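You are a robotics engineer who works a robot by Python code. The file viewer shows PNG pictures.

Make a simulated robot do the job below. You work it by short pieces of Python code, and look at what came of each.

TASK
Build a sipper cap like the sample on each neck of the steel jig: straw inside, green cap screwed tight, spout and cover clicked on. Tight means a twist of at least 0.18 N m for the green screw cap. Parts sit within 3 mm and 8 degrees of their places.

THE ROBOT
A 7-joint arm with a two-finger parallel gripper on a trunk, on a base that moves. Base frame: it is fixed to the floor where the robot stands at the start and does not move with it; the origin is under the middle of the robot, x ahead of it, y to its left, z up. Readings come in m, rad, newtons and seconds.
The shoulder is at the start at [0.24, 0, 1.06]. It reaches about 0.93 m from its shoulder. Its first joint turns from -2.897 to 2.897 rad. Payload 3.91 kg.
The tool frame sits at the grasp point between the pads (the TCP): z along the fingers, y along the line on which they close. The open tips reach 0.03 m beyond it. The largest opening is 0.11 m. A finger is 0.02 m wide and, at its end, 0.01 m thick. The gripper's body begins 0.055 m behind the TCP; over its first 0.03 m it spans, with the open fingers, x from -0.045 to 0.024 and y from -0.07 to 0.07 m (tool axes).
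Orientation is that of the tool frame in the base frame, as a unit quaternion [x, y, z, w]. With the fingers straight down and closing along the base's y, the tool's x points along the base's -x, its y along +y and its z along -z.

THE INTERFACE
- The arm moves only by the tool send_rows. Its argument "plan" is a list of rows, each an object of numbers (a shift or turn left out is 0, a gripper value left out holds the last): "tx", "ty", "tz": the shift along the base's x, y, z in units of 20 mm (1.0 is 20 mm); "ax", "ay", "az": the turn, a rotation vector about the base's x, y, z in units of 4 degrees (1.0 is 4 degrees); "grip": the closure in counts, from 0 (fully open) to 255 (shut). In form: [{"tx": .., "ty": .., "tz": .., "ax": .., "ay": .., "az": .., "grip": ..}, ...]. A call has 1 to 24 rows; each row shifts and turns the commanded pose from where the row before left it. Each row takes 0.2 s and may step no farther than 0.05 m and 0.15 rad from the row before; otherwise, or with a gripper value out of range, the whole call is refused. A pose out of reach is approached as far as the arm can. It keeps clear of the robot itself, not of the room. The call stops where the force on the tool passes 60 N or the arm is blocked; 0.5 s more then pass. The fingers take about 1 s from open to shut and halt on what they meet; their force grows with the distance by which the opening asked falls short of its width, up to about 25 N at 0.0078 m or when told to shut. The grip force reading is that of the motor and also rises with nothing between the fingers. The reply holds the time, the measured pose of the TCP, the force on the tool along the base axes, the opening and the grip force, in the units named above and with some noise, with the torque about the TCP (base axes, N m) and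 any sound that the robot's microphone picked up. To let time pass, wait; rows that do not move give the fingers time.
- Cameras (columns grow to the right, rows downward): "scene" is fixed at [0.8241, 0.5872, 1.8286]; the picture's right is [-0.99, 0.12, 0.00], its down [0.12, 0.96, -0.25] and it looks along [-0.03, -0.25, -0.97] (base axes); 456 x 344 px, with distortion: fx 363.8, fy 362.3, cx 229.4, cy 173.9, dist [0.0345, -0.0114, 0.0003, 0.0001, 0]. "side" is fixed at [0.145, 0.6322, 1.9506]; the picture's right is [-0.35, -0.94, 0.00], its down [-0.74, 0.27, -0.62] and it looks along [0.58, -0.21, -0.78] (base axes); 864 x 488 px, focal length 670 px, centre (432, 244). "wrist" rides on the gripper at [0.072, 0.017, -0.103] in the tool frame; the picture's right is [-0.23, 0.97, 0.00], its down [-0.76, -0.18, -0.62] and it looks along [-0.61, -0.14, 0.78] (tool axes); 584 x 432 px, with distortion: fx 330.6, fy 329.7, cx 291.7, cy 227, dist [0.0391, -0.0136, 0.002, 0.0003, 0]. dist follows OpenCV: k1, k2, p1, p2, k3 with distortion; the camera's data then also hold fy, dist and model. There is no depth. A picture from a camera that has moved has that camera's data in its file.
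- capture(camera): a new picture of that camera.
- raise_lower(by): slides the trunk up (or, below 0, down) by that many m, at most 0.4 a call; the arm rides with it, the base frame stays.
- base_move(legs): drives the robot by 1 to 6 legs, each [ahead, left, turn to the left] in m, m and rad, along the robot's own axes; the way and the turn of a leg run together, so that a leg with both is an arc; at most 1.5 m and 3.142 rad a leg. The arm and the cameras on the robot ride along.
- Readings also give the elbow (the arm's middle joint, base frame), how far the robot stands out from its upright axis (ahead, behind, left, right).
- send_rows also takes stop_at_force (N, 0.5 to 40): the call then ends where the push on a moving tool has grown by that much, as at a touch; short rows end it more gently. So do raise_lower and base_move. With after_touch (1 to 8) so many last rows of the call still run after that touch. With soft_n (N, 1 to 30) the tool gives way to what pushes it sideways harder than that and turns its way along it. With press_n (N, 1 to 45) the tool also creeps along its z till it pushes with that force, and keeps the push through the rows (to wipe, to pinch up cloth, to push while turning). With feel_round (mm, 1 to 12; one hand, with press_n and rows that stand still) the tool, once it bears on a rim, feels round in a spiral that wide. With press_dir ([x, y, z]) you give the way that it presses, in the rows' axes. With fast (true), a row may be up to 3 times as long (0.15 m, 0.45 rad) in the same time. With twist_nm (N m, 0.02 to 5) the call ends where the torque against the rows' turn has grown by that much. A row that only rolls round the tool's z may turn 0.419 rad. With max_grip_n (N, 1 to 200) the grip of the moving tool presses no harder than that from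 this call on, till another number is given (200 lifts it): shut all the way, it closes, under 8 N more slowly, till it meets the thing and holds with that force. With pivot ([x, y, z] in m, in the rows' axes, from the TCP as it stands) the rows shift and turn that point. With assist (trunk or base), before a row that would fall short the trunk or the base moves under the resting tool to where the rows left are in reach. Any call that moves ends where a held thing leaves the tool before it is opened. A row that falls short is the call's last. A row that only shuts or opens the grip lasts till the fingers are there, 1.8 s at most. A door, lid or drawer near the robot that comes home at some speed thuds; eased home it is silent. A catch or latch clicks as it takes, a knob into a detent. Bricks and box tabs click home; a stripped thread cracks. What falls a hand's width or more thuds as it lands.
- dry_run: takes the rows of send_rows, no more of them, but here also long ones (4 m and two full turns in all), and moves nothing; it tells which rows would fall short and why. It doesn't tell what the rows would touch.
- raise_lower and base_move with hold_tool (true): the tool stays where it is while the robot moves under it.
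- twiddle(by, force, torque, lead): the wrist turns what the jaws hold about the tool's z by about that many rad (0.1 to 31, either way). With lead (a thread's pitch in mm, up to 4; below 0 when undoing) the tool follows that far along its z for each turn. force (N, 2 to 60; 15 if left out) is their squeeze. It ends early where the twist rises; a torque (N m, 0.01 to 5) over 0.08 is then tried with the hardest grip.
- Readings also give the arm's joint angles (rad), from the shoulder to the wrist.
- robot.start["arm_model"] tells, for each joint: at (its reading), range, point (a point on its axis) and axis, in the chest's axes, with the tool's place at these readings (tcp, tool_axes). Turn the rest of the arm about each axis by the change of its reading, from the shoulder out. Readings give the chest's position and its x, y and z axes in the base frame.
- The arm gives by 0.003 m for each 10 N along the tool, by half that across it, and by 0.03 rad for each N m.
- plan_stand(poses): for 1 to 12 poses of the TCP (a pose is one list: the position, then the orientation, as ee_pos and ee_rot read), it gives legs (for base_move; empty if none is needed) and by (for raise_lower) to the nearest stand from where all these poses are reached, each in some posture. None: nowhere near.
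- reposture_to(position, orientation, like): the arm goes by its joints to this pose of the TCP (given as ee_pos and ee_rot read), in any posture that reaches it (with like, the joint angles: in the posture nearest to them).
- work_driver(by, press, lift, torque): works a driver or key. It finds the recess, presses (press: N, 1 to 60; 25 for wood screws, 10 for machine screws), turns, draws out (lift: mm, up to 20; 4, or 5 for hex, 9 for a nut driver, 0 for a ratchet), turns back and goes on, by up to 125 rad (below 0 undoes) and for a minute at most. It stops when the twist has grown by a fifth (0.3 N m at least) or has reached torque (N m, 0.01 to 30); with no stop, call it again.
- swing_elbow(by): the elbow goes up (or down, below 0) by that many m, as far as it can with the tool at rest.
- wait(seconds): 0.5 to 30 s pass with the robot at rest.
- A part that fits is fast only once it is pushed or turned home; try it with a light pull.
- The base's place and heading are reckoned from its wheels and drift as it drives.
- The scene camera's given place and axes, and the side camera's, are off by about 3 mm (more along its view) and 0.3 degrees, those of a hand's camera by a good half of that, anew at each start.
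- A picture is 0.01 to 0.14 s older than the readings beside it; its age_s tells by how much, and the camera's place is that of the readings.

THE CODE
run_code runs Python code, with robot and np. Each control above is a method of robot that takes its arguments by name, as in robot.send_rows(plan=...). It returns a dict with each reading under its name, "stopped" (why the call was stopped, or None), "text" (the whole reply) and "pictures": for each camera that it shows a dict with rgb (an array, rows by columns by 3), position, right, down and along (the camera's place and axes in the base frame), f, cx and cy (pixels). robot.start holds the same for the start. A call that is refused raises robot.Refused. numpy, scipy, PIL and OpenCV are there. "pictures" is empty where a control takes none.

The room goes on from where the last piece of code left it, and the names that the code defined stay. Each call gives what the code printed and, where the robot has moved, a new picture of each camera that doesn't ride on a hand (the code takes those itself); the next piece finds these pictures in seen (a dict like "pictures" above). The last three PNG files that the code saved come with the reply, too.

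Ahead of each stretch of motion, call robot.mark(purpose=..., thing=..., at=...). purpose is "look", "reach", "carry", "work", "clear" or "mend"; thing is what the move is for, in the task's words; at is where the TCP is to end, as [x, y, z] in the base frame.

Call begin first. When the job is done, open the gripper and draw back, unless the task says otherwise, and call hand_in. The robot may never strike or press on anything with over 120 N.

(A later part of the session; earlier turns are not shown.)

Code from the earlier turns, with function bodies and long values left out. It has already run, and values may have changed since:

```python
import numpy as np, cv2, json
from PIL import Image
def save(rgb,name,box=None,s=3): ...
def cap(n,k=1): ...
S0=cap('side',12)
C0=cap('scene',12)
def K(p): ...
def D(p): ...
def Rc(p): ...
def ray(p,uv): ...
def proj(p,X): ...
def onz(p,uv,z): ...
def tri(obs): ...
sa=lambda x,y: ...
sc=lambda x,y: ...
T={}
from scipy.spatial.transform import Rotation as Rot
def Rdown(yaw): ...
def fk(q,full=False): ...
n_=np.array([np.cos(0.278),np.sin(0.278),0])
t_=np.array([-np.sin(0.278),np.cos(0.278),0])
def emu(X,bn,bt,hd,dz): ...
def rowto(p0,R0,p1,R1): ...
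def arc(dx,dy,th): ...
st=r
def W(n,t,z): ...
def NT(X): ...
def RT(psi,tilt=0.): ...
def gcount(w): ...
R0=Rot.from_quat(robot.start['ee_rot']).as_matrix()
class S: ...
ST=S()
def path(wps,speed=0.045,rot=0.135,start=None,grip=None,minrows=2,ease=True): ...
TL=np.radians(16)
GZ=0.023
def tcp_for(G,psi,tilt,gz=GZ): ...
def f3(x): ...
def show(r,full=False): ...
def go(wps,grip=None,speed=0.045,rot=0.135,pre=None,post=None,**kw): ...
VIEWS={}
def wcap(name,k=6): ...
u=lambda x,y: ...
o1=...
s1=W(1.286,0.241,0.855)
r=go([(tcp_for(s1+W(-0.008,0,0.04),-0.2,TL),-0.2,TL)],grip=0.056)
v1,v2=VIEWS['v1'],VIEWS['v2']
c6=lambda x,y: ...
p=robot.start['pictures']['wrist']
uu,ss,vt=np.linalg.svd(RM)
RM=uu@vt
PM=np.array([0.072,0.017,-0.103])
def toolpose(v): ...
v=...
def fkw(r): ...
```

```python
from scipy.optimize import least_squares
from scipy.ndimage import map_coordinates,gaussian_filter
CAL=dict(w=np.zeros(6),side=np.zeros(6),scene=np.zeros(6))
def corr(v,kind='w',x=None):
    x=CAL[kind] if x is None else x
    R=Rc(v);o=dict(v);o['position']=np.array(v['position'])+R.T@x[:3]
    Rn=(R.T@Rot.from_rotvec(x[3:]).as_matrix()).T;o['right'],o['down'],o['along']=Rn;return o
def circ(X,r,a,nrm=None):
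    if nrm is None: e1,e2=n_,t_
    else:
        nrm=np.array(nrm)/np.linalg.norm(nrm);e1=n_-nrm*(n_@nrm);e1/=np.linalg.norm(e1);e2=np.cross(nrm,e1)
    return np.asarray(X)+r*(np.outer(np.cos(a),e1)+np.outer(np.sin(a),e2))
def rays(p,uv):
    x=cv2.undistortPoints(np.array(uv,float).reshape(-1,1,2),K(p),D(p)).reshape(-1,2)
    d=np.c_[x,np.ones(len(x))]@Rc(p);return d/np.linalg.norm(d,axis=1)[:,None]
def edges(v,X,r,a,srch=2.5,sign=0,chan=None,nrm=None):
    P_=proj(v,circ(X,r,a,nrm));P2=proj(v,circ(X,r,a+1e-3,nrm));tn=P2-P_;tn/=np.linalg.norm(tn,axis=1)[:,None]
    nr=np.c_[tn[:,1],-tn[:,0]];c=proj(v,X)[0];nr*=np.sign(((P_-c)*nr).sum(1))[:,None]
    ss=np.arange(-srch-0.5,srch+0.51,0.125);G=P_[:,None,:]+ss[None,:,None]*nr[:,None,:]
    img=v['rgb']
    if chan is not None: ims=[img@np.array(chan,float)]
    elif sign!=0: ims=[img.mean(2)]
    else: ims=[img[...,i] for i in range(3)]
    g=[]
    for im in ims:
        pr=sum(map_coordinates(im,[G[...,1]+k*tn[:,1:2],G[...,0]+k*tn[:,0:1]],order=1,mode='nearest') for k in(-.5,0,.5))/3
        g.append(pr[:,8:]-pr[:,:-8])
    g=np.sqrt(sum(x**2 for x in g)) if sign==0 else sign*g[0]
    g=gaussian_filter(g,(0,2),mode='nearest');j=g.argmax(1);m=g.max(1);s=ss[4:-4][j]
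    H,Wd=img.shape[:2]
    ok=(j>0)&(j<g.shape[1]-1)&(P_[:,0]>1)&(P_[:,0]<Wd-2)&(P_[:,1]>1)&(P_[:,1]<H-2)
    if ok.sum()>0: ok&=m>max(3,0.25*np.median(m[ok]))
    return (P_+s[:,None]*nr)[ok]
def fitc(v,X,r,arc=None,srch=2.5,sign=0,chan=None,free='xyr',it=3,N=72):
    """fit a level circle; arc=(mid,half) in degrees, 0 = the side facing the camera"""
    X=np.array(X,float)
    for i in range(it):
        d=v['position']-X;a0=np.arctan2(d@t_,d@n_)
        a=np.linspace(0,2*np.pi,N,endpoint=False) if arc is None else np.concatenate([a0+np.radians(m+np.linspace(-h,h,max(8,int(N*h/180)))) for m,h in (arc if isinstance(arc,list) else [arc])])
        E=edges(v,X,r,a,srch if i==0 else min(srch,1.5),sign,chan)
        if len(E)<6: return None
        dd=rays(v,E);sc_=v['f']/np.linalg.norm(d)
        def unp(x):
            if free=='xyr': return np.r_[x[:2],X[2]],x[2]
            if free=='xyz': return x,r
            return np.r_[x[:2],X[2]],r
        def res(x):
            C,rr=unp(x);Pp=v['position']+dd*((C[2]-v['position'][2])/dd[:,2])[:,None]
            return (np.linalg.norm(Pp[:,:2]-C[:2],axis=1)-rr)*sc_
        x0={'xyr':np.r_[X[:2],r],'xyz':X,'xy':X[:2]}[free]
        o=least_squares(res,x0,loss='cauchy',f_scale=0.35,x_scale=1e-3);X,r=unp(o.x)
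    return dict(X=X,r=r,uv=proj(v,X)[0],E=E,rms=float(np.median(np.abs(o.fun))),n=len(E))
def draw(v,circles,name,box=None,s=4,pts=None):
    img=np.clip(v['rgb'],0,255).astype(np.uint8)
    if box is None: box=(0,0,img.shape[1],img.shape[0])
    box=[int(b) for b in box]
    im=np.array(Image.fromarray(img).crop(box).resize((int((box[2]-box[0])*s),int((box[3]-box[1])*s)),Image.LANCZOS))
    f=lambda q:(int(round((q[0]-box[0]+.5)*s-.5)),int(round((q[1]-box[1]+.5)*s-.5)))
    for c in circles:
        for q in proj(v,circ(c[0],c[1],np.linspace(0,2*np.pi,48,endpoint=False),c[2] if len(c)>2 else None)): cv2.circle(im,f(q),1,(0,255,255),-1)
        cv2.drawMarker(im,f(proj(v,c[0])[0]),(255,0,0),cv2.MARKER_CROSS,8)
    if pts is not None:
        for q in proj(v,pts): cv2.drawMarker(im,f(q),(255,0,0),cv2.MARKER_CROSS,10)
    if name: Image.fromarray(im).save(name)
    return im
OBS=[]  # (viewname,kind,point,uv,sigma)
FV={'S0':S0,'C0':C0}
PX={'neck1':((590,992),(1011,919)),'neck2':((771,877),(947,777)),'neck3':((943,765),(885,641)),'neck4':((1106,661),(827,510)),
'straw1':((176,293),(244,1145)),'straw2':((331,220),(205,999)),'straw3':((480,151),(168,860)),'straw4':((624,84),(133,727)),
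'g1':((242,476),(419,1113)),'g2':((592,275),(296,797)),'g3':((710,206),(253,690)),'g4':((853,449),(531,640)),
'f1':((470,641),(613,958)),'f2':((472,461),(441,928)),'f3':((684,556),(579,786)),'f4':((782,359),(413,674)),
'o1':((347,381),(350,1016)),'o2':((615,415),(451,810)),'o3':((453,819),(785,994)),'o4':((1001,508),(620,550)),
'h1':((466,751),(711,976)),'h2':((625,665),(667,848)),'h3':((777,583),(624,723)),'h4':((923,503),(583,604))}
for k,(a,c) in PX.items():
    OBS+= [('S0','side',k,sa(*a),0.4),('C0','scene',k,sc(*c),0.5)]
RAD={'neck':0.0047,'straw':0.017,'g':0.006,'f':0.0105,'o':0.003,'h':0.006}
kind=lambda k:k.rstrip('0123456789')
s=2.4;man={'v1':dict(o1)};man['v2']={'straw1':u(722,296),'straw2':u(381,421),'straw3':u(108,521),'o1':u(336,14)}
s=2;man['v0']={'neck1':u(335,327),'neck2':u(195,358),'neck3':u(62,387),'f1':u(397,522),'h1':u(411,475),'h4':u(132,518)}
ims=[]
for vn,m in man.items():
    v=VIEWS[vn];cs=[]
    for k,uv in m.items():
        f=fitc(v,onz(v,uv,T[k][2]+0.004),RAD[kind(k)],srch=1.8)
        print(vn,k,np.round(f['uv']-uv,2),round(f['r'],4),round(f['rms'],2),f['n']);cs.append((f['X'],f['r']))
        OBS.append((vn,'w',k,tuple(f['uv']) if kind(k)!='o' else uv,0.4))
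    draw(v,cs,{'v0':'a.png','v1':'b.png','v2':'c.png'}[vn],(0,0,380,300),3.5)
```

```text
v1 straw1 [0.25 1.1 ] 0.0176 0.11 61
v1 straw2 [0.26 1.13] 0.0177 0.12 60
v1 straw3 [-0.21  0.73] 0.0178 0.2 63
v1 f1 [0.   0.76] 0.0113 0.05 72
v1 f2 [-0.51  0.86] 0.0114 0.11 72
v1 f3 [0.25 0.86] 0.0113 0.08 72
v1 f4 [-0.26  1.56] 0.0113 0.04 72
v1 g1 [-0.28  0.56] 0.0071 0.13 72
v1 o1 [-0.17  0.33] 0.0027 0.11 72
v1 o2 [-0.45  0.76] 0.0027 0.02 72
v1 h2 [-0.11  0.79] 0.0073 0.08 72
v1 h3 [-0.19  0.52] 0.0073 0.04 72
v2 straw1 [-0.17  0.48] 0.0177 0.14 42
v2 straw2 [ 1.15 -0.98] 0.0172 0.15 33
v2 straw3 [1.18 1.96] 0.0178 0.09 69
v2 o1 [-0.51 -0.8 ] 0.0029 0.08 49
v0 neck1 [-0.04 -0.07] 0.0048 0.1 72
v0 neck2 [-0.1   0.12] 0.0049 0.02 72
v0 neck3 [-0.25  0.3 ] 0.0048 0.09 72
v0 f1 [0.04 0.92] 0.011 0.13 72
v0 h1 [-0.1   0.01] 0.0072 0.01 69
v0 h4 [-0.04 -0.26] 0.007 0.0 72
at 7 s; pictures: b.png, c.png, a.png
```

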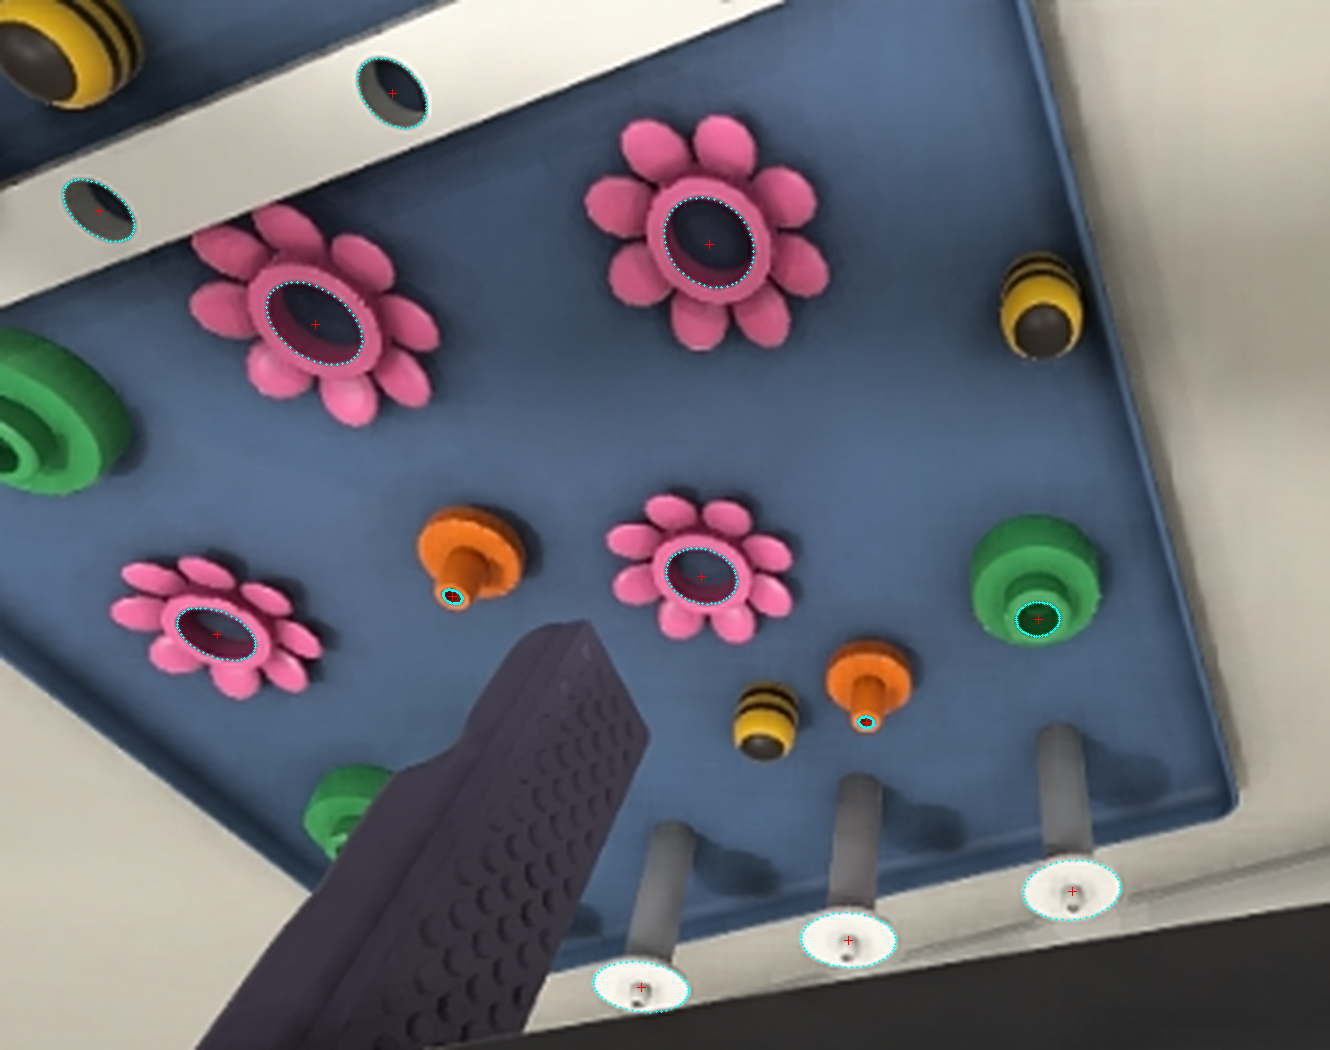

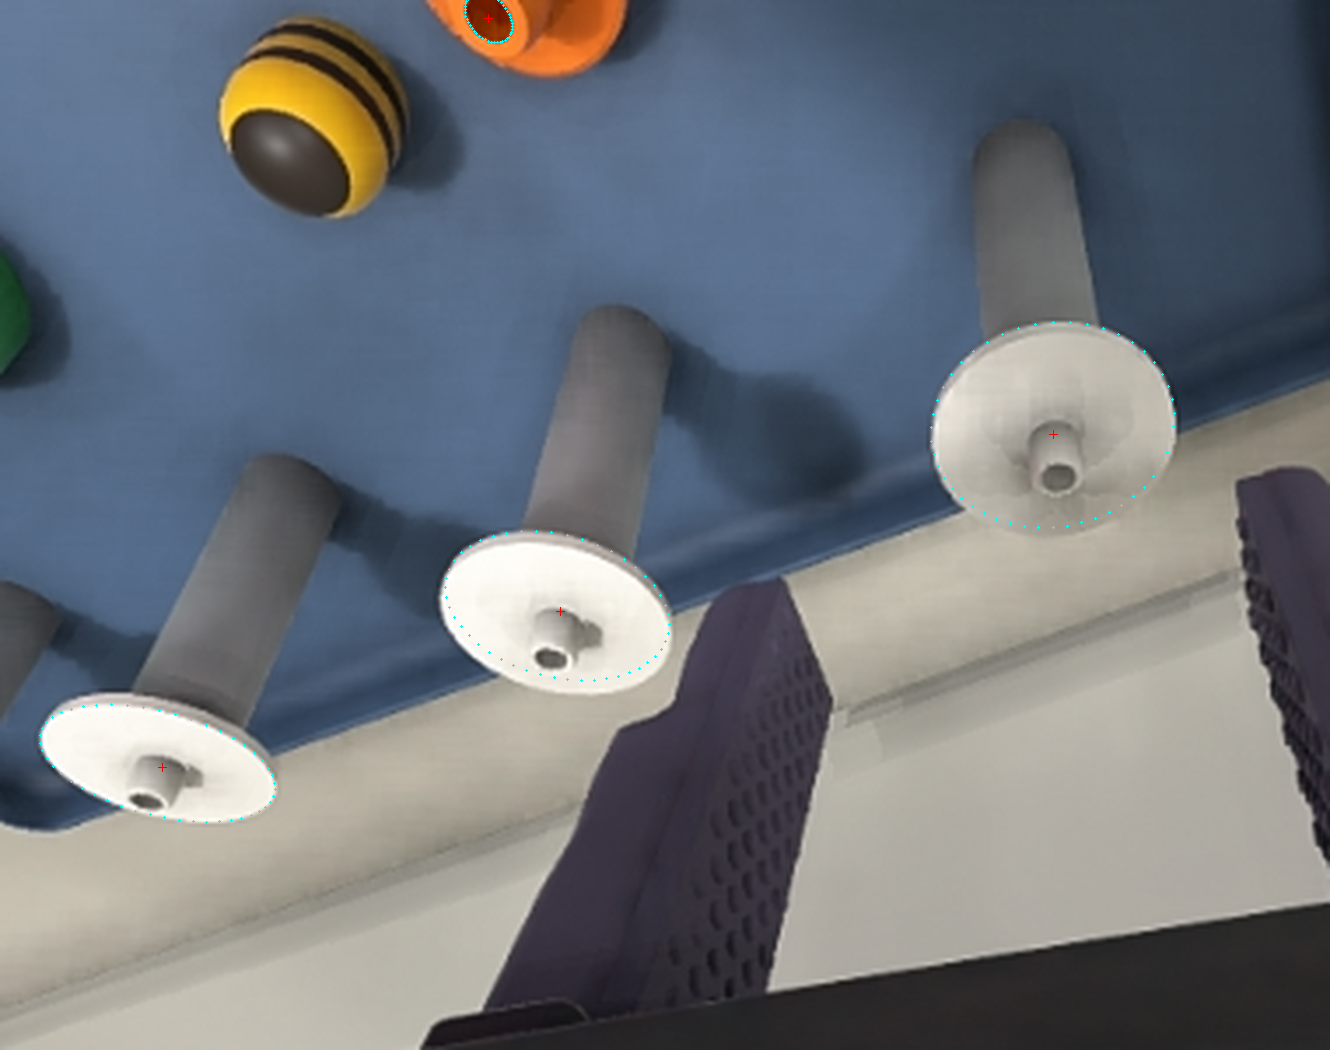

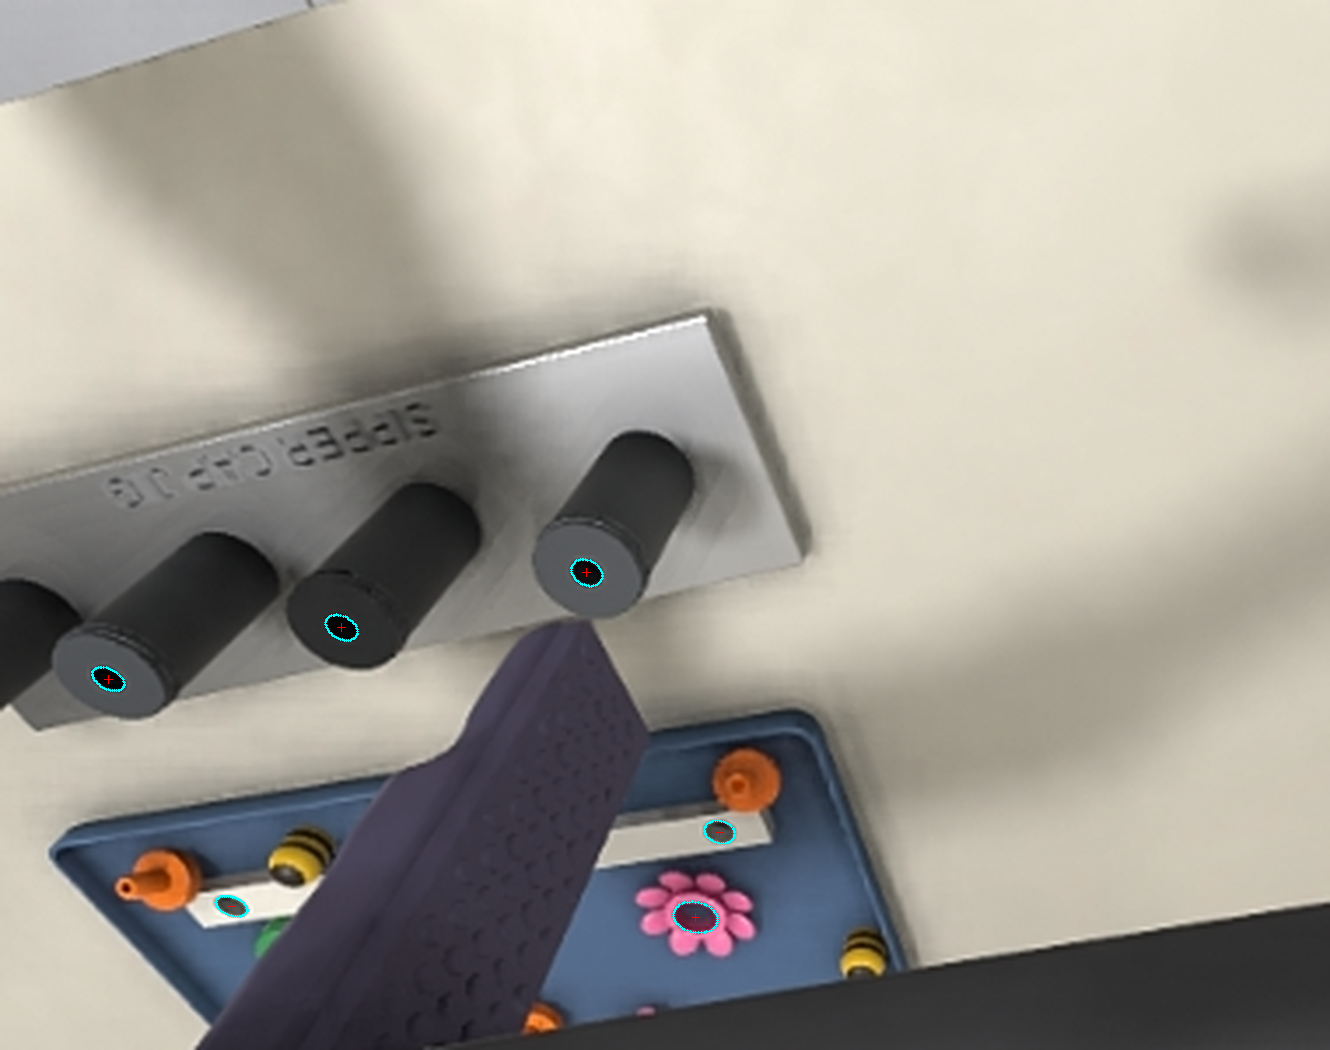

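```python
OBS=[o for o in OBS if not(o[0]=='v2' and o[2].startswith('straw'))]
v=VIEWS['v2'];s=3.5;cs=[]
for k,uv in {'straw1':u(1054,441),'straw2':u(558,622),'straw3':u(162,767)}.items():
    f=fitc(v,onz(v,uv,0.862),0.0172,arc=(180,115),srch=2);print(k,f['uv']-uv,f['r'],f['rms'],f['n']);cs.append((f['X'],f['r']))
    OBS.append(('v2','w',k,tuple(f['uv']),0.4))
draw(v,cs,'a.png',(0,70,360,250),4)
c4=lambda x,y:(120+(x+.5)/4-.5,100+(y+.5)/4-.5);c6b=lambda x,y:(180+(x+.5)/6-.5,80+(y+.5)/6-.5)
FING=[(0,-1,0.1097,c4(191,311)),(1,-1,0.1097,c4(262,440)),(0,1,0.1097,c4(1199,93)),(1,1,0.1097,c4(1197,257)),(0,-1,0.0561,c6b(265,512)),(1,-1,0.0561,c6b(347,718)),(0,1,0.0561,c6b(1039,345))]
TV=dict(VIEWS['v0']);TV['position']=PM.copy();TV['right'],TV['down'],TV['along']=RM.T
print(np.c_[proj(TV,[[0.01 if a==0 else -0.01,sg*w/2,0.03] for a,sg,w,uv in FING]),[f[3] for f in FING]])
PTS={k:T[k].copy() for k in PX}
GROUPZ=[['neck1','neck2','neck3','neck4'],['straw1','straw2','straw3','straw4'],['g1','g2','g3','g4'],['f1','f2','f3','f4'],['h1','h2','h3','h4'],['o1','o2']]
def BA(verbose=True,vsig=(0.00025,0.0006)):
    names=sorted({o[2] for o in OBS});vn=sorted({o[0] for o in OBS if o[1]=='w'})
    ix={k:i for i,k in enumerate(names)};iv={k:i for i,k in enumerate(vn)}
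    x0=np.r_[CAL['w'],CAL['side'],CAL['scene'],0.01,0.03,-0.01,0.03,0,np.zeros(6*len(vn)),np.concatenate([PTS[k] for k in names])]
    byv={}
    for o in OBS: byv.setdefault((o[0],o[1]),[]).append(o)
    def res(x):
        Pp=x[23+6*len(vn):].reshape(-1,3);out=[]
        for (n,kd),os_ in byv.items():
            if kd=='w': c=corr(VIEWS[n],x=x[:6]+x[23+6*iv[n]:29+6*iv[n]])
            else: c=corr(FV[n],x=x[6:12] if kd=='side' else x[12:18])
            out.append(((proj(c,Pp[[ix[o[2]] for o in os_]])-np.array([o[3] for o in os_]))/np.array([o[4] for o in os_])[:,None]).ravel())
        c=corr(TV,x=x[:6]);fp=x[18:23]
        out.append(((proj(c,[[fp[2*a],sg*(w/2+fp[4]),fp[2*a+1]] for a,sg,w,uv in FING])-[f[3] for f in FING])/0.5).ravel())
        out.append((fp-[0.01,0.03,-0.01,0.03,0])/[0.0015,0.0015,0.0015,0.0015,0.0007]);out.append([(fp[0]+fp[2])/0.0005,(fp[1]-fp[3])/0.0005])
        out.append(x[:6]/np.r_[[0.0018]*3,[0.0035]*3])
        for j in(6,12): out.append(x[j:j+6]/np.r_[0.005,0.005,0.007,[0.007]*3])
        out.append((x[23:23+6*len(vn)].reshape(-1,6)/np.r_[[vsig[0]]*3,[vsig[1]]*3]).ravel())
        for g in GROUPZ:
            g=[k for k in g if k in ix]
            if len(g)>1: z=Pp[[ix[k] for k in g],2];out.append((z-z.mean())/0.0002)
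        nk=Pp[[ix['neck%d'%i] for i in(1,2,3,4)]];out.append(np.diff(nk,2,axis=0).ravel()/0.0001)
        return np.concatenate(out)
    o=least_squares(res,x0,x_scale=1e-3,loss='soft_l1',f_scale=1.5);x=o.x
    CAL['w'],CAL['side'],CAL['scene']=x[:6],x[6:12],x[12:18]
    sd=np.sqrt(np.diag(np.linalg.inv(o.jac.T@o.jac)))
    for k in names: PTS[k]=x[23+6*len(vn):].reshape(-1,3)[ix[k]].copy()
    if verbose:
        print('cost',o.cost,len(o.fun),'w',CAL['w']*1000,'sd',sd[:6]*1000,'\nside',CAL['side']*1000,'scene',CAL['scene']*1000,'fing',x[18:23])
        for k in names: print(k,NT(PTS[k]),np.round(sd[23+6*len(vn):].reshape(-1,3)[ix[k]]*1000,1))
        i=0
        for (n,kd),os_ in byv.items():
            e=o.fun[i:i+2*len(os_)].reshape(-1,2);i+=2*len(os_)
            print(n,'rms',round(float(np.sqrt((e**2).mean())),2),[(q[2],np.round(ee,1).tolist()) for q,ee in zip(os_,e) if np.abs(ee).max()>2.2],np.round(x[23+6*iv[n]:29+6*iv[n]]*1000,1) if kd=='w' else '')
        print('fing res',np.round(o.fun[i:i+2*len(FING)],1))
BA()
```

```text
straw1 [-0.06    0.3127] 0.017182439213844932 0.13338710974192503 40
straw2 [0.2124 0.4419] 0.01711178265363823 0.1548126580772601 46
straw3 [-0.0112 -0.0004] 0.017069979307788696 0.10748014973474672 42
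[[168.8249 177.3795 167.375  177.375 ]
 [187.2947 211.8513 185.125  209.625 ]
 [415.5682 123.9648 419.375  122.875 ]
 [415.4265 166.523  418.875  163.875 ]
 [224.503  165.529  223.75   164.9167]
 [239.0498 201.6233 237.4167 199.25  ]
 [349.9433 138.3893 352.75   137.0833]]
cost 16.505497628862226 225 w [ 0.0886  0.606   1.5643 -0.1211 -1.7879 -2.768 ] sd [0.29   0.6883 1.0324 1.8954 1.5442 1.6281] 
side [ 5.1214  1.25   -9.091   2.1609  0.3929 -1.4801] scene [ 0.781   1.1311  4.5905  0.1995 -0.3021 -3.8334] fing [ 0.0094  0.0296 -0.0094  0.0297  0.0005]
f1 [1.0637 0.2168 0.7936] [1.  0.6 1.9]
f2 [1.1559 0.1583 0.7936] [1.3 0.7 1.9]
f3 [1.0461 0.1067 0.7936] [1.  1.  1.9]
f4 [ 1.1194 -0.0035  0.7936] [1.3 1.3 1.9]
g1 [1.1985 0.2603 0.813 ] [1.7 0.6 2.3]
g2 [1.2081 0.0512 0.813 ] [1.8 1.2 2.3]
g3 [ 1.2123 -0.0249  0.813 ] [1.9 1.3 2.3]
g4 [1.0387 0.0114 0.813 ] [1.6 1.3 2.3]
h1 [1.0111 0.2515 0.795 ] [1.2 0.8 1.9]
h2 [1.0082 0.1661 0.795 ] [0.9 0.8 1.9]
h3 [1.0051 0.0807 0.795 ] [0.9 1.1 1.9]
h4 [ 1.0021 -0.0045  0.795 ] [1.4 1.3 1.9]
neck1 [0.836  0.2938 0.8733] [1.  0.8 2. ]
neck2 [0.837  0.2033 0.8733] [1.  0.9 2. ]
neck3 [0.838  0.1128 0.8733] [1.1 1.2 2. ]
neck4 [0.839  0.0223 0.8733] [1.2 1.4 2. ]
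o1 [1.2177 0.1901 0.8154] [0.9 0.5 1.6]
o2 [1.122  0.096  0.8154] [1.1 0.9 1.6]
o3 [0.9731 0.28   0.8135] [1.7 1.  3.4]
o4 [ 0.9658 -0.0229  0.8157] [2.1 1.7 3.6]
straw1 [1.2811 0.2423 0.8605] [1.  0.3 1.4]
straw2 [1.2782 0.157  0.8605] [1.1 0.6 1.4]
straw3 [1.2752 0.0717 0.8605] [1.1 0.9 1.4]
straw4 [ 1.272  -0.0136  0.8605] [1.5 1.2 1.4]
S0 rms 0.43 [] 
C0 rms 0.31 [] 
v1 rms 0.31 [] [ 0.  -0.6 -0.1  1.2 -0.1  0.2]
v2 rms 0.12 [] [-0.   0.2  0.1 -0.2  0.  -0. ]
v0 rms 0.31 [] [ 0.   0.2  0.  -0.7 -0.  -0.2]
fing res [ 0.2 -1.   0.   0.2 -0.  -0.  -0.1 -0.5 -0.3  0.2  0.2  0.4  0.   0.6]
at 7 s; pictures: a.png
```

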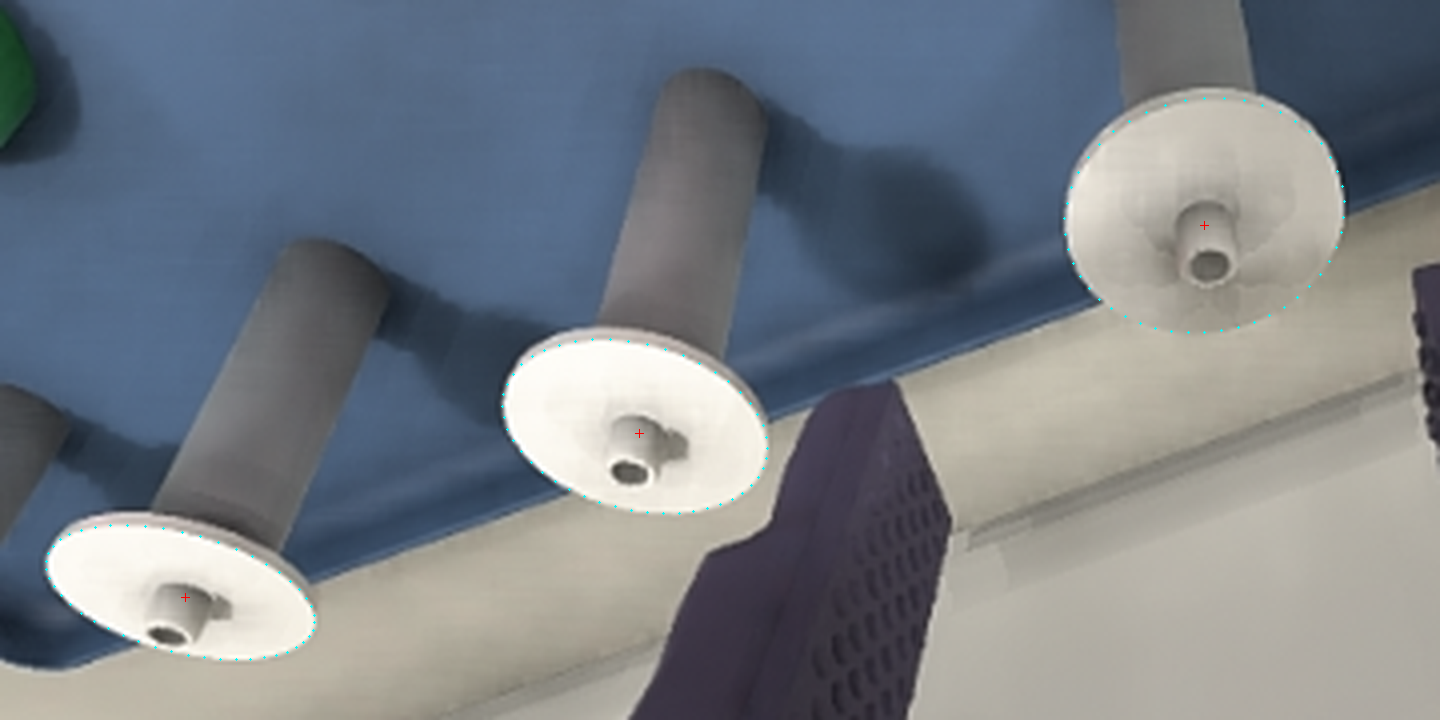

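```python
al,be=0.229,0.6728
RM=np.array([[-np.sin(al),np.cos(al),0],[-np.cos(al)*np.cos(be),-np.sin(al)*np.cos(be),-np.sin(be)],[-np.cos(al)*np.sin(be),-np.sin(al)*np.sin(be),np.cos(be)]]).T
PM=np.array([0.072,0.0168,-0.1033])
TV['position']=PM.copy();TV['right'],TV['down'],TV['along']=RM.T
BA(False);print(CAL['w']*1000,NT(PTS['straw1']))
LOG=[]
def sense():
    p=robot.capture(camera='wrist')['pictures']['wrist'];ST.P,ST.Ra=toolpose(p)
    LOG.append((ST.r,{k:x for k,x in p.items() if k!='rgb'}));return ST.P
def show(r,full=False):
    ST.r=r;sense();e=(ST.Ra*RT(ST.psi,ST.tilt).inv()).as_rotvec()
    print('t',r['t'],'ntz',NT(ST.P),'err mm',np.round(NT(ST.P-ST.p)*1000,1),'rot',np.round(np.degrees(NT(e)),2),'F',np.round(NT(r['wrist_force']),1),'T',np.round(NT(r['ft_torque']),2),'w',r['gripper_width'],'gf',r['grip_force'],'elb',np.round(NT(r['elbow']),2),'stop',r['stopped'])
    known=('t:','ee_pos','ee_rot','wrist_force','ft_torque','gripper_width','grip_force','elbow','trunk travel','robot x','stands out','chest')
    for l in r['text'].split('\n'):
        if not l.startswith(known): print('   ',l)
def rowsfor(wps,grip=None,speed=0.045,rot=0.135,fixrot=True,minrows=2,ease=True):
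    rows=path(wps,speed,rot,start=(ST.P,ST.psi,ST.tilt),grip=grip,minrows=minrows,ease=ease)
    if fixrot:
        e=(RT(ST.psi,ST.tilt)*ST.Ra.inv()).as_rotvec()/np.radians(4)
        for k,x in zip(('ax','ay','az'),e): rows[0][k]+=float(x)
    return rows
def go(wps,grip=None,speed=0.045,rot=0.135,pre=None,post=None,fixrot=True,minrows=2,ease=True,**kw):
    rows=(pre or [])+rowsfor(wps,grip,speed,rot,fixrot,minrows,ease)+(post or [])
    r=robot.send_rows(plan=rows,**kw)
    ST.p=np.array(wps[-1][0],float);ST.psi=wps[-1][1];ST.tilt=wps[-1][2]
    show(r); return r
def intool(X): return ST.Ra.inv().apply(np.asarray(X)-ST.P)
sense()
r=go([(tcp_for(PTS['straw1']-[0,0,0.001],-0.2,TL),-0.2,TL)],speed=0.015)
v=wcap('v3');c=corr(v)
f=fitc(c,PTS['straw1'],0.017,arc=(180,115),srch=2.5);print(NT(f['X']),f['r'],intool(f['X']))
draw(c,[(f['X'],f['r'])],'a.png',(170,70,430,270),5,pts=[ST.P+ST.Ra.apply([0,0,GZ])])
```

```text
[ 0.4717  0.369   1.6636 -0.1407 -1.5497 -2.2351] [1.2813 0.2428 0.8601]
t 7.7 ntz [1.2761 0.2457 0.8822] err mm [1.  1.7 1. ] rot [ 0.08 -0.08 -0.25] F [ 0.8 -0.5 -0.2] T [ 0.01 -0.    0.  ] w 0.0561 gf 0.1 elb [0.9  0.08 1.08] stop None
    joint angles: [0.286, 1.611, -1.593, 0.89, -1.731, 1.388, -2.313]
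    joints allow a turn about the tool's z of: [5.411, -0.698]
[1.282  0.2429 0.8601] 0.01733178656968964 [-0.     -0.0016  0.023 ]
at 8 s; pictures: scene, side, a.png
```

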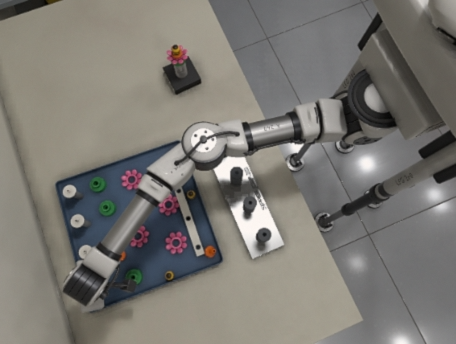

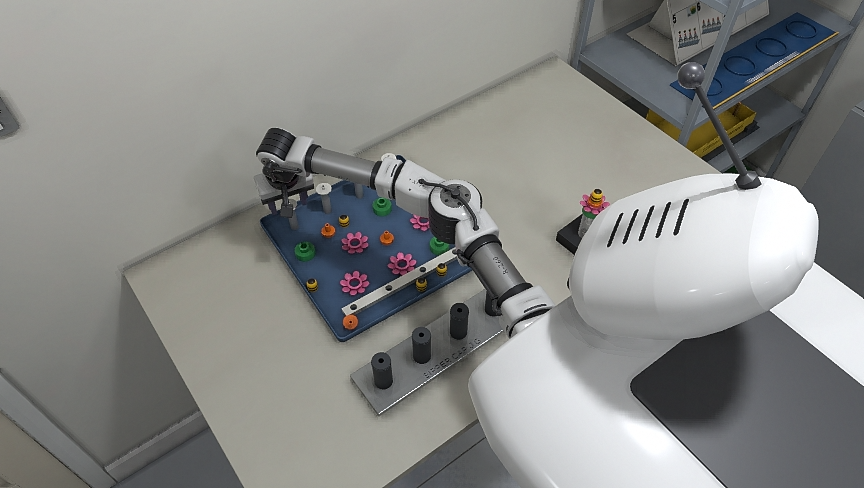

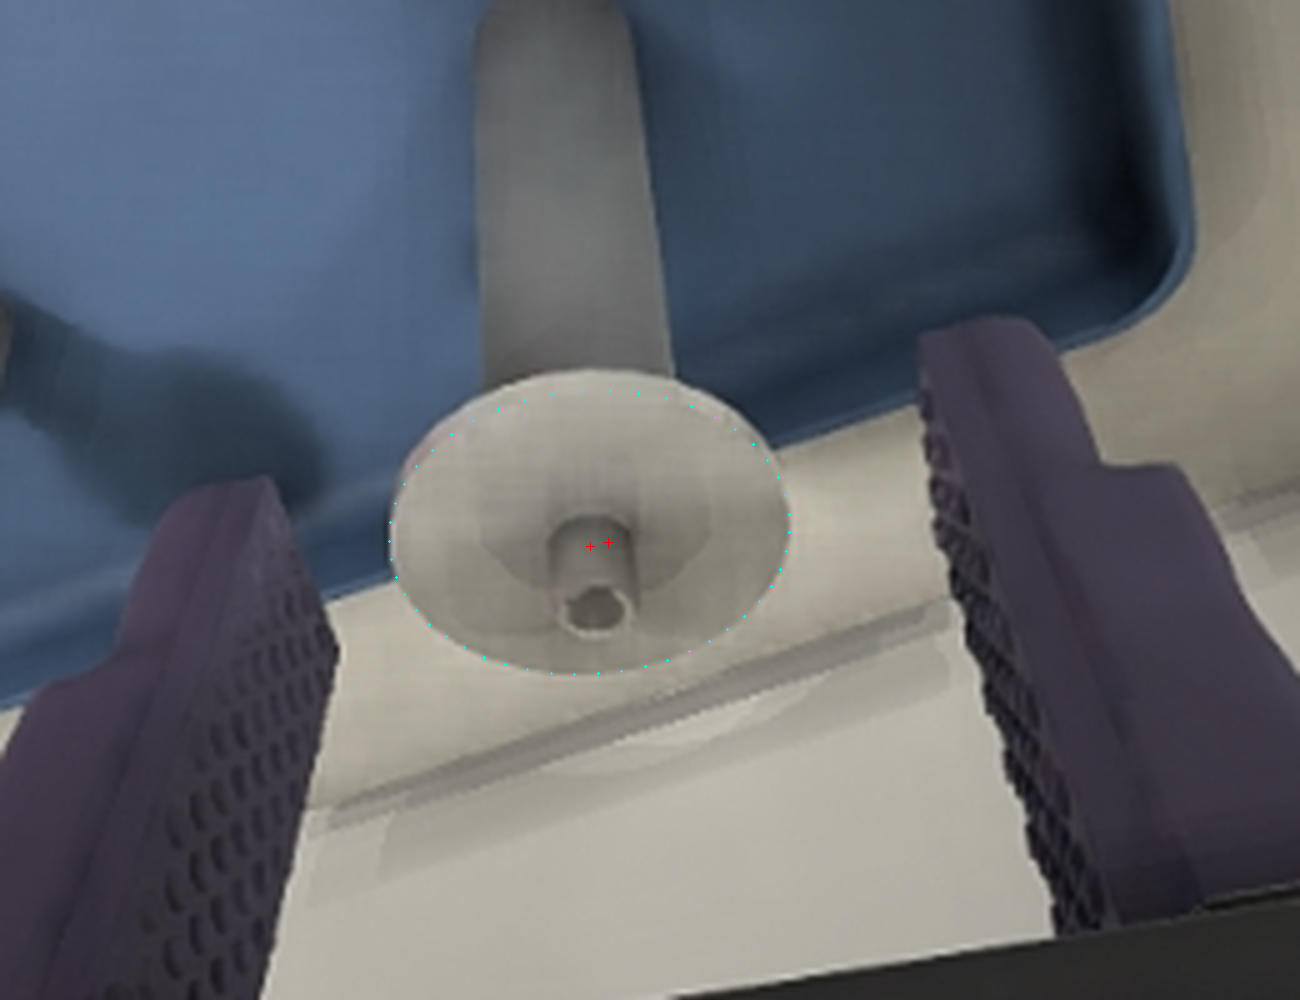

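```python
print(NT(toolpose(LOG[0][1])[0]),NT(toolpose(VIEWS['v2'])[0]),NT(sense()))
OBS.append(('v3','w','straw1',tuple(f['uv']),0.4))
tgt=tcp_for(f['X']-[0,0,0.0005],-0.2,TL)
r=go([(tgt,-0.2,TL)],minrows=1,fixrot=False,post=[{'grip':255}],max_grip_n=12)
v=wcap('v4');c=corr(v)
f=fitc(c,PTS['straw1'],0.017,arc=(180,60),srch=2.5,free='xy');print(NT(f['X']),f['r'],intool(f['X']))
draw(c,[(f['X'],f['r'])],'a.png',(170,70,430,270),5,pts=[ST.P+ST.Ra.apply([0,0,GZ])])
```

```text
[1.2716 0.2379 0.9179] [1.2716 0.2379 0.9179] [1.2761 0.2457 0.8822]
t 10.2 ntz [1.276  0.2454 0.8823] err mm [0.2 1.3 0.6] rot [ 0.07 -0.12 -0.24] F [-1.2  1.1 -1.2] T [-0.02  0.01 -0.01] w 0.0331 gf 12.8 elb [0.9  0.08 1.07] stop None
    joint angles: [0.288, 1.613, -1.593, 0.892, -1.731, 1.388, -2.313]
    joints allow a turn about the tool's z of: [5.411, -0.698]
[1.2824 0.2436 0.8601] 0.017 [-0.0002 -0.0005  0.0231]
at 10 s; pictures: scene, side, a.png
```

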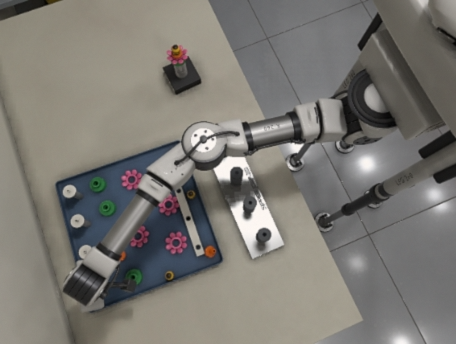

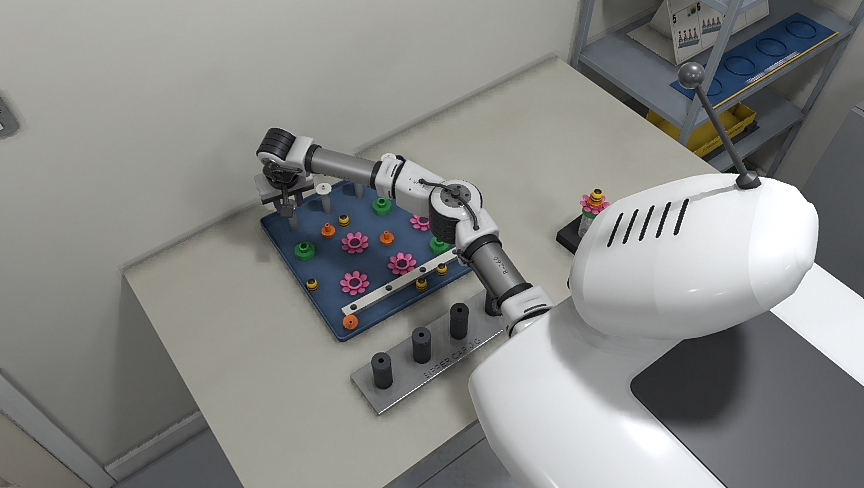

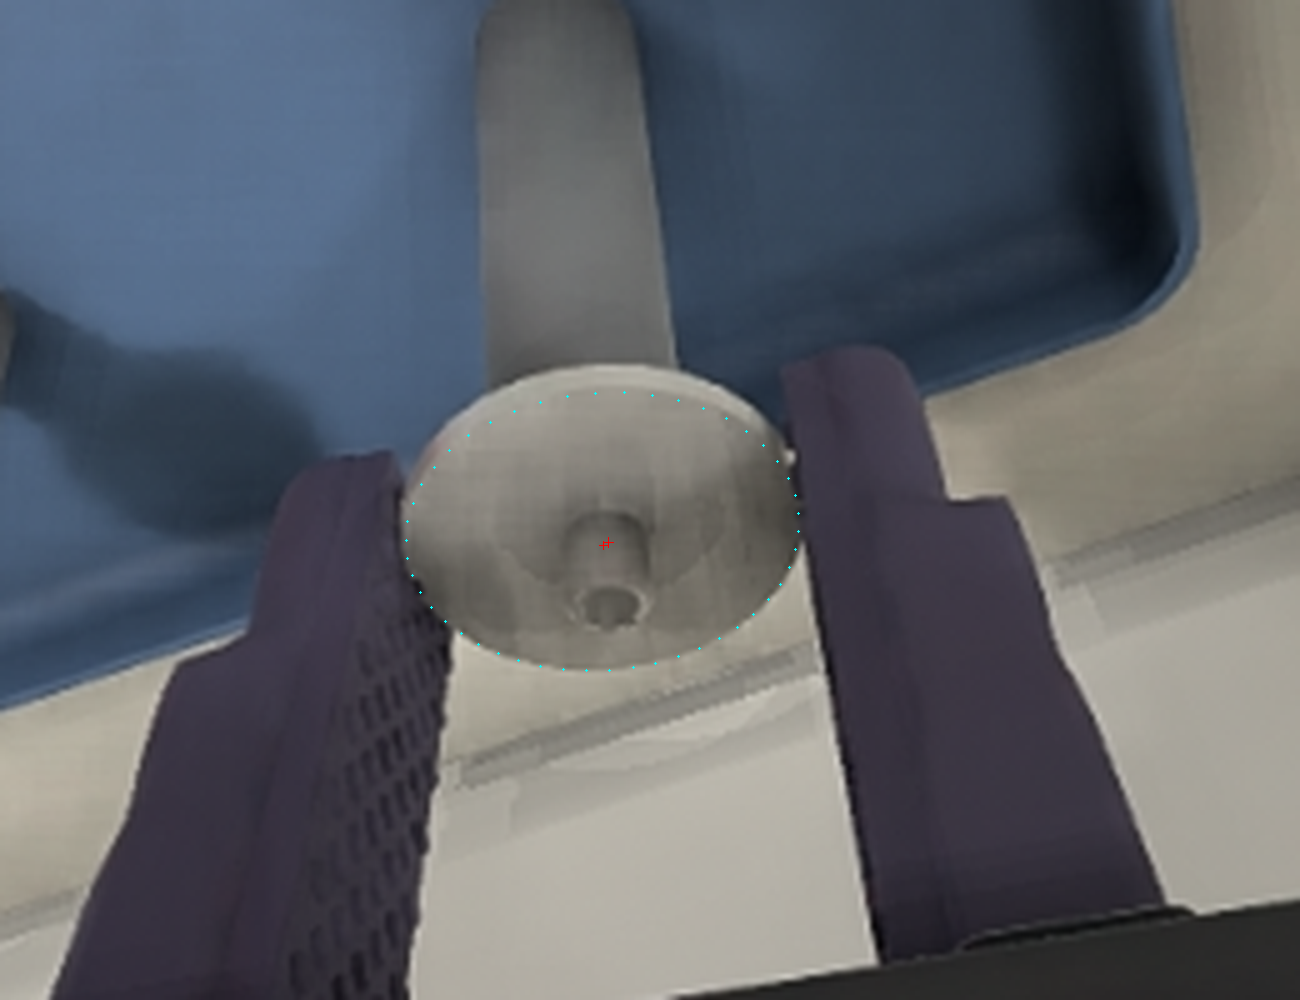

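```python
GH=intool(f['X']);print(GH)
def tcp_h(G,psi,tilt,h): return np.asarray(G)-RT(psi,tilt).apply(h)
P0=ST.P.copy();PS=-1.57
hov=tcp_h(PTS['neck1']+[0,0,0.09],PS,TL,GH)
robot.mark(purpose='carry',thing='straw',at=f3(tcp_h(PTS['neck1']+[0,0,0.008],PS,TL,GH)))
mid=(P0+hov)/2;mid[2]=hov[2]+0.01
r=go([(P0+[0,0,0.04],-0.2,TL),(P0+[0,0,0.08],-0.2,TL),(mid,-0.85,TL),(hov,PS,TL)],fixrot=False,speed=0.04)
v=wcap('v5');c=corr(v)
G=ST.P+ST.Ra.apply(GH)
draw(c,[(G,0.017)]+[(PTS['neck%d'%i],0.0048) for i in(1,2,3,4)],'a.png',(100,0,450,300),4,pts=[G-[0,0,z] for z in(0.05,0.06,0.07)])
```

```text
[-0.0002 -0.0005  0.0231]
t 13.7 ntz [0.8354 0.3002 0.9848] err mm [-1.  -0.6 -0.2] rot [ 0.3   0.31 -0.3 ] F [-0.  -0.1 -1. ] T [-0.01  0.   -0.01] w 0.033 gf 12.3 elb [ 0.85 -0.01  1.2 ] stop None
    joint angles: [0.588, 1.957, -1.379, 2.257, -1.115, 1.742, 0.12]
    joints allow a turn about the tool's z of: [2.967, -3.142]
at 14 s; pictures: scene, side, a.png
```

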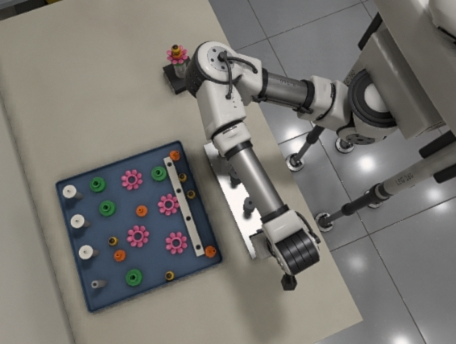

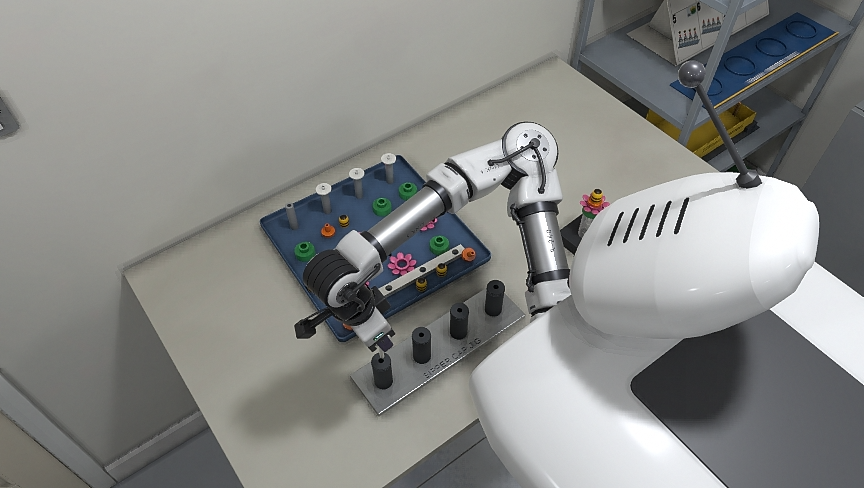

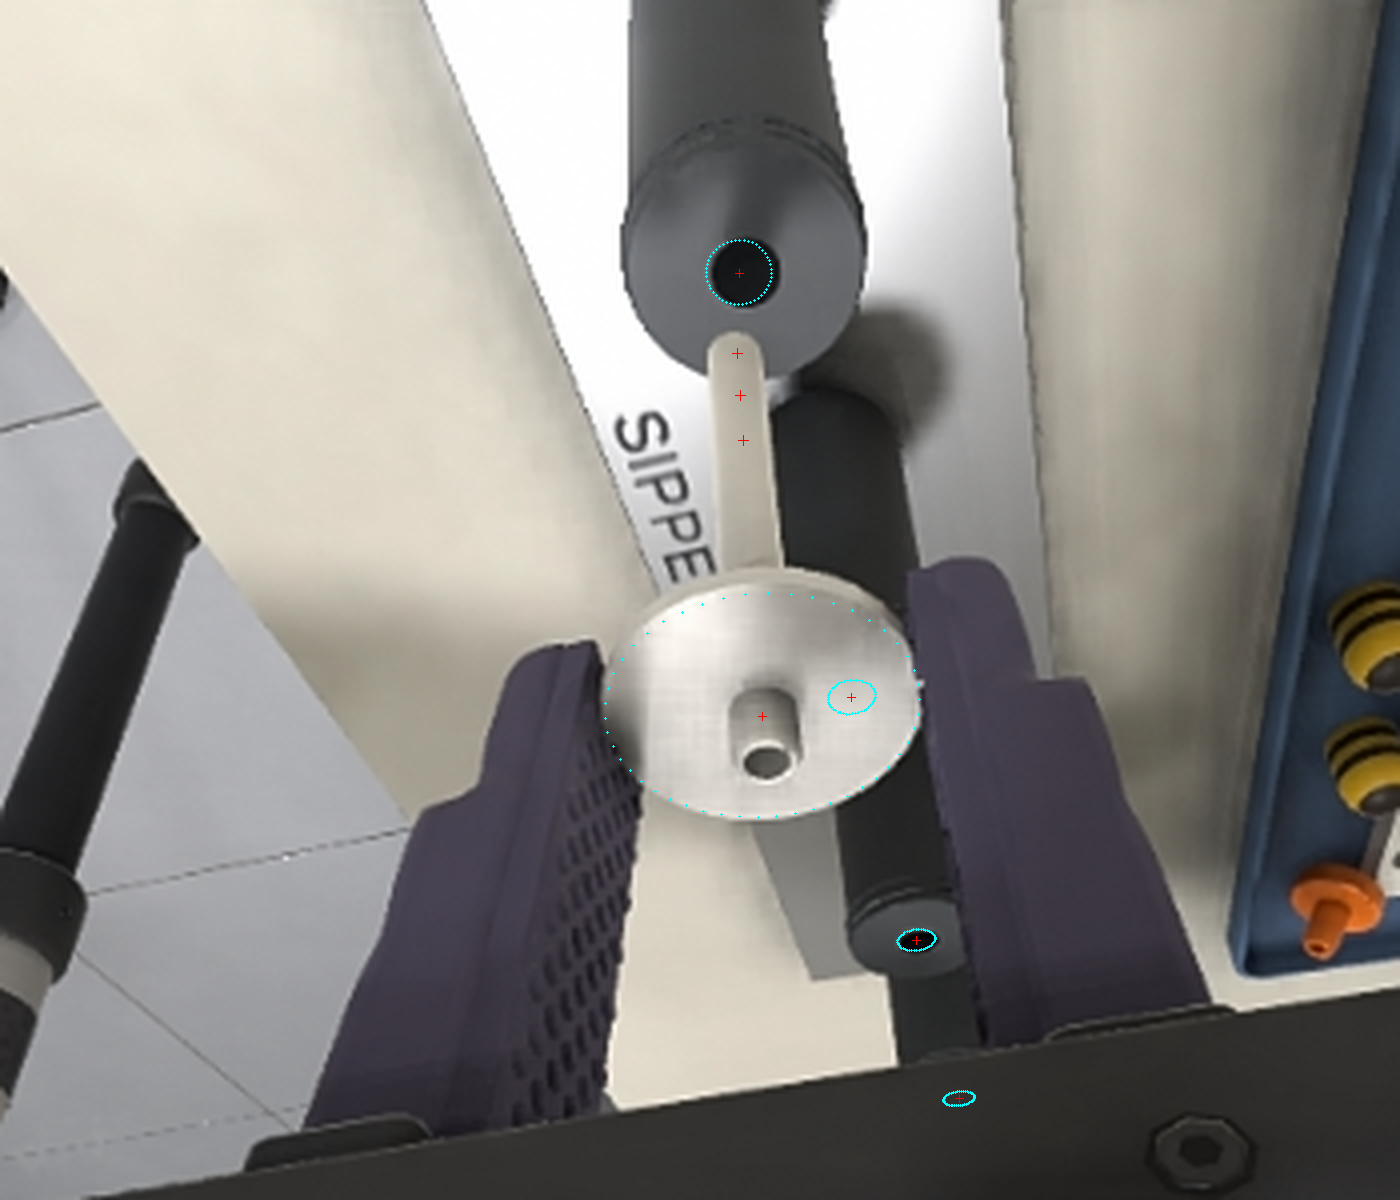

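```python
def addobs(vn,keys,sig=0.3,**kw):
    v=VIEWS[vn];c=corr(v)
    for k in keys:
        f=fitc(c,PTS[k],RAD[kind(k)],**kw)
        if f is None: print(k,'none');continue
        print(vn,k,NT(f['X']),np.round(NT(f['X']-PTS[k])*1000,1),'r',round(f['r'],4),round(f['rms'],2),f['n'])
        OBS[:]=[o for o in OBS if not(o[0]==vn and o[2]==k)];OBS.append((vn,'w',k,tuple(f['uv']),sig))
RAD.update(neck=0.0049,f=0.0113,g=0.007,h=0.0072,o=0.0028)
addobs('v5',['neck1','neck3'])
BA()
S5=cap('side',8);c=corr(S5,'side');G=ST.P+ST.Ra.apply(GH)
draw(c,[(PTS['neck1'],0.0049),(PTS['neck2'],0.0049)],'a.png',(350,315,440,385),12,pts=[G-[0,0,z] for z in(0.04,0.05,0.06,0.07)])
save(VIEWS['v5']['rgb'],'b.png',(230,40,350,220),7)
```

```text
v5 neck1 [0.837  0.2938 0.8728] [ 1.  -0.4  0. ] r 0.0052 0.11 72
v5 neck3 [0.8385 0.1122 0.8728] [ 0.5 -1.   0. ] r 0.0049 0.15 72
cost 18.57842001597278 243 w [ 0.4889  0.3858  1.7829 -0.5306 -1.5329 -3.1039] sd [0.2425 0.6637 0.7796 1.6613 1.2652 1.2623] 
side [ 5.0106  0.6039 -8.8472  1.807   0.0348 -1.5656] scene [ 0.4335  1.4345  4.7785 -0.0128 -0.351  -4.1424] fing [ 0.0094  0.0294 -0.0094  0.0295  0.0005]
f1 [1.0641 0.2172 0.7937] [0.8 0.6 1.7]
f2 [1.1563 0.1588 0.7937] [1.1 0.7 1.7]
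f3 [1.0465 0.1072 0.7937] [0.8 1.  1.7]
f4 [ 1.1199 -0.0029  0.7937] [1.1 1.3 1.7]
g1 [1.199  0.2607 0.813 ] [1.5 0.5 2.2]
g2 [1.2086 0.0517 0.813 ] [1.7 1.2 2.2]
g3 [ 1.2128 -0.0244  0.813 ] [1.8 1.3 2.2]
g4 [1.0393 0.0118 0.8129] [1.5 1.3 2.2]
h1 [1.0116 0.2519 0.795 ] [1.  0.7 1.7]
h2 [1.0087 0.1665 0.795 ] [0.6 0.8 1.7]
h3 [1.0056 0.0811 0.795 ] [0.7 1.1 1.7]
h4 [ 1.0027 -0.0041  0.795 ] [1.1 1.3 1.7]
neck1 [0.8367 0.294  0.8732] [0.3 0.6 1.4]
neck2 [0.8376 0.2035 0.8732] [0.4 0.8 1.4]
neck3 [0.8385 0.113  0.8732] [0.5 1.1 1.4]
neck4 [0.8394 0.0225 0.8732] [0.7 1.4 1.4]
o1 [1.2182 0.1905 0.8154] [0.7 0.5 1.5]
o2 [1.1225 0.0964 0.8153] [0.9 0.9 1.5]
o3 [0.9736 0.2803 0.8135] [1.6 0.9 3.2]
o4 [ 0.9664 -0.0225  0.8156] [1.9 1.7 3.5]
straw1 [1.2815 0.2428 0.8605] [0.9 0.3 1.2]
straw2 [1.2786 0.1575 0.8605] [1.  0.5 1.2]
straw3 [1.2756 0.0722 0.8605] [1.  0.9 1.2]
straw4 [ 1.2724 -0.0131  0.8605] [1.4 1.2 1.2]
S0 rms 0.43 [] 
C0 rms 0.31 [] 
v1 rms 0.31 [] [ 0.  -0.5 -0.1  1.  -0.   0.1]
v2 rms 0.21 [] [ 0.1  0.3  0.1 -0.3  0.1 -0. ]
v0 rms 0.33 [] [-0.   0.3  0.  -1.  -0.1 -0.3]
v3 rms 0.32 [] [-0.1 -0.1 -0.   0.1 -0.1 -0. ]
v5 rms 0.31 [] [-0.1 -0.1  0.   0.1 -0.1 -0.1]
fing res [ 0.1 -1.4  0.  -0.1  0.2  0.2  0.1 -0.1 -0.2 -0.   0.3  0.2 -0.   0.7]
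at 14 s; pictures: a.png, b.png
```

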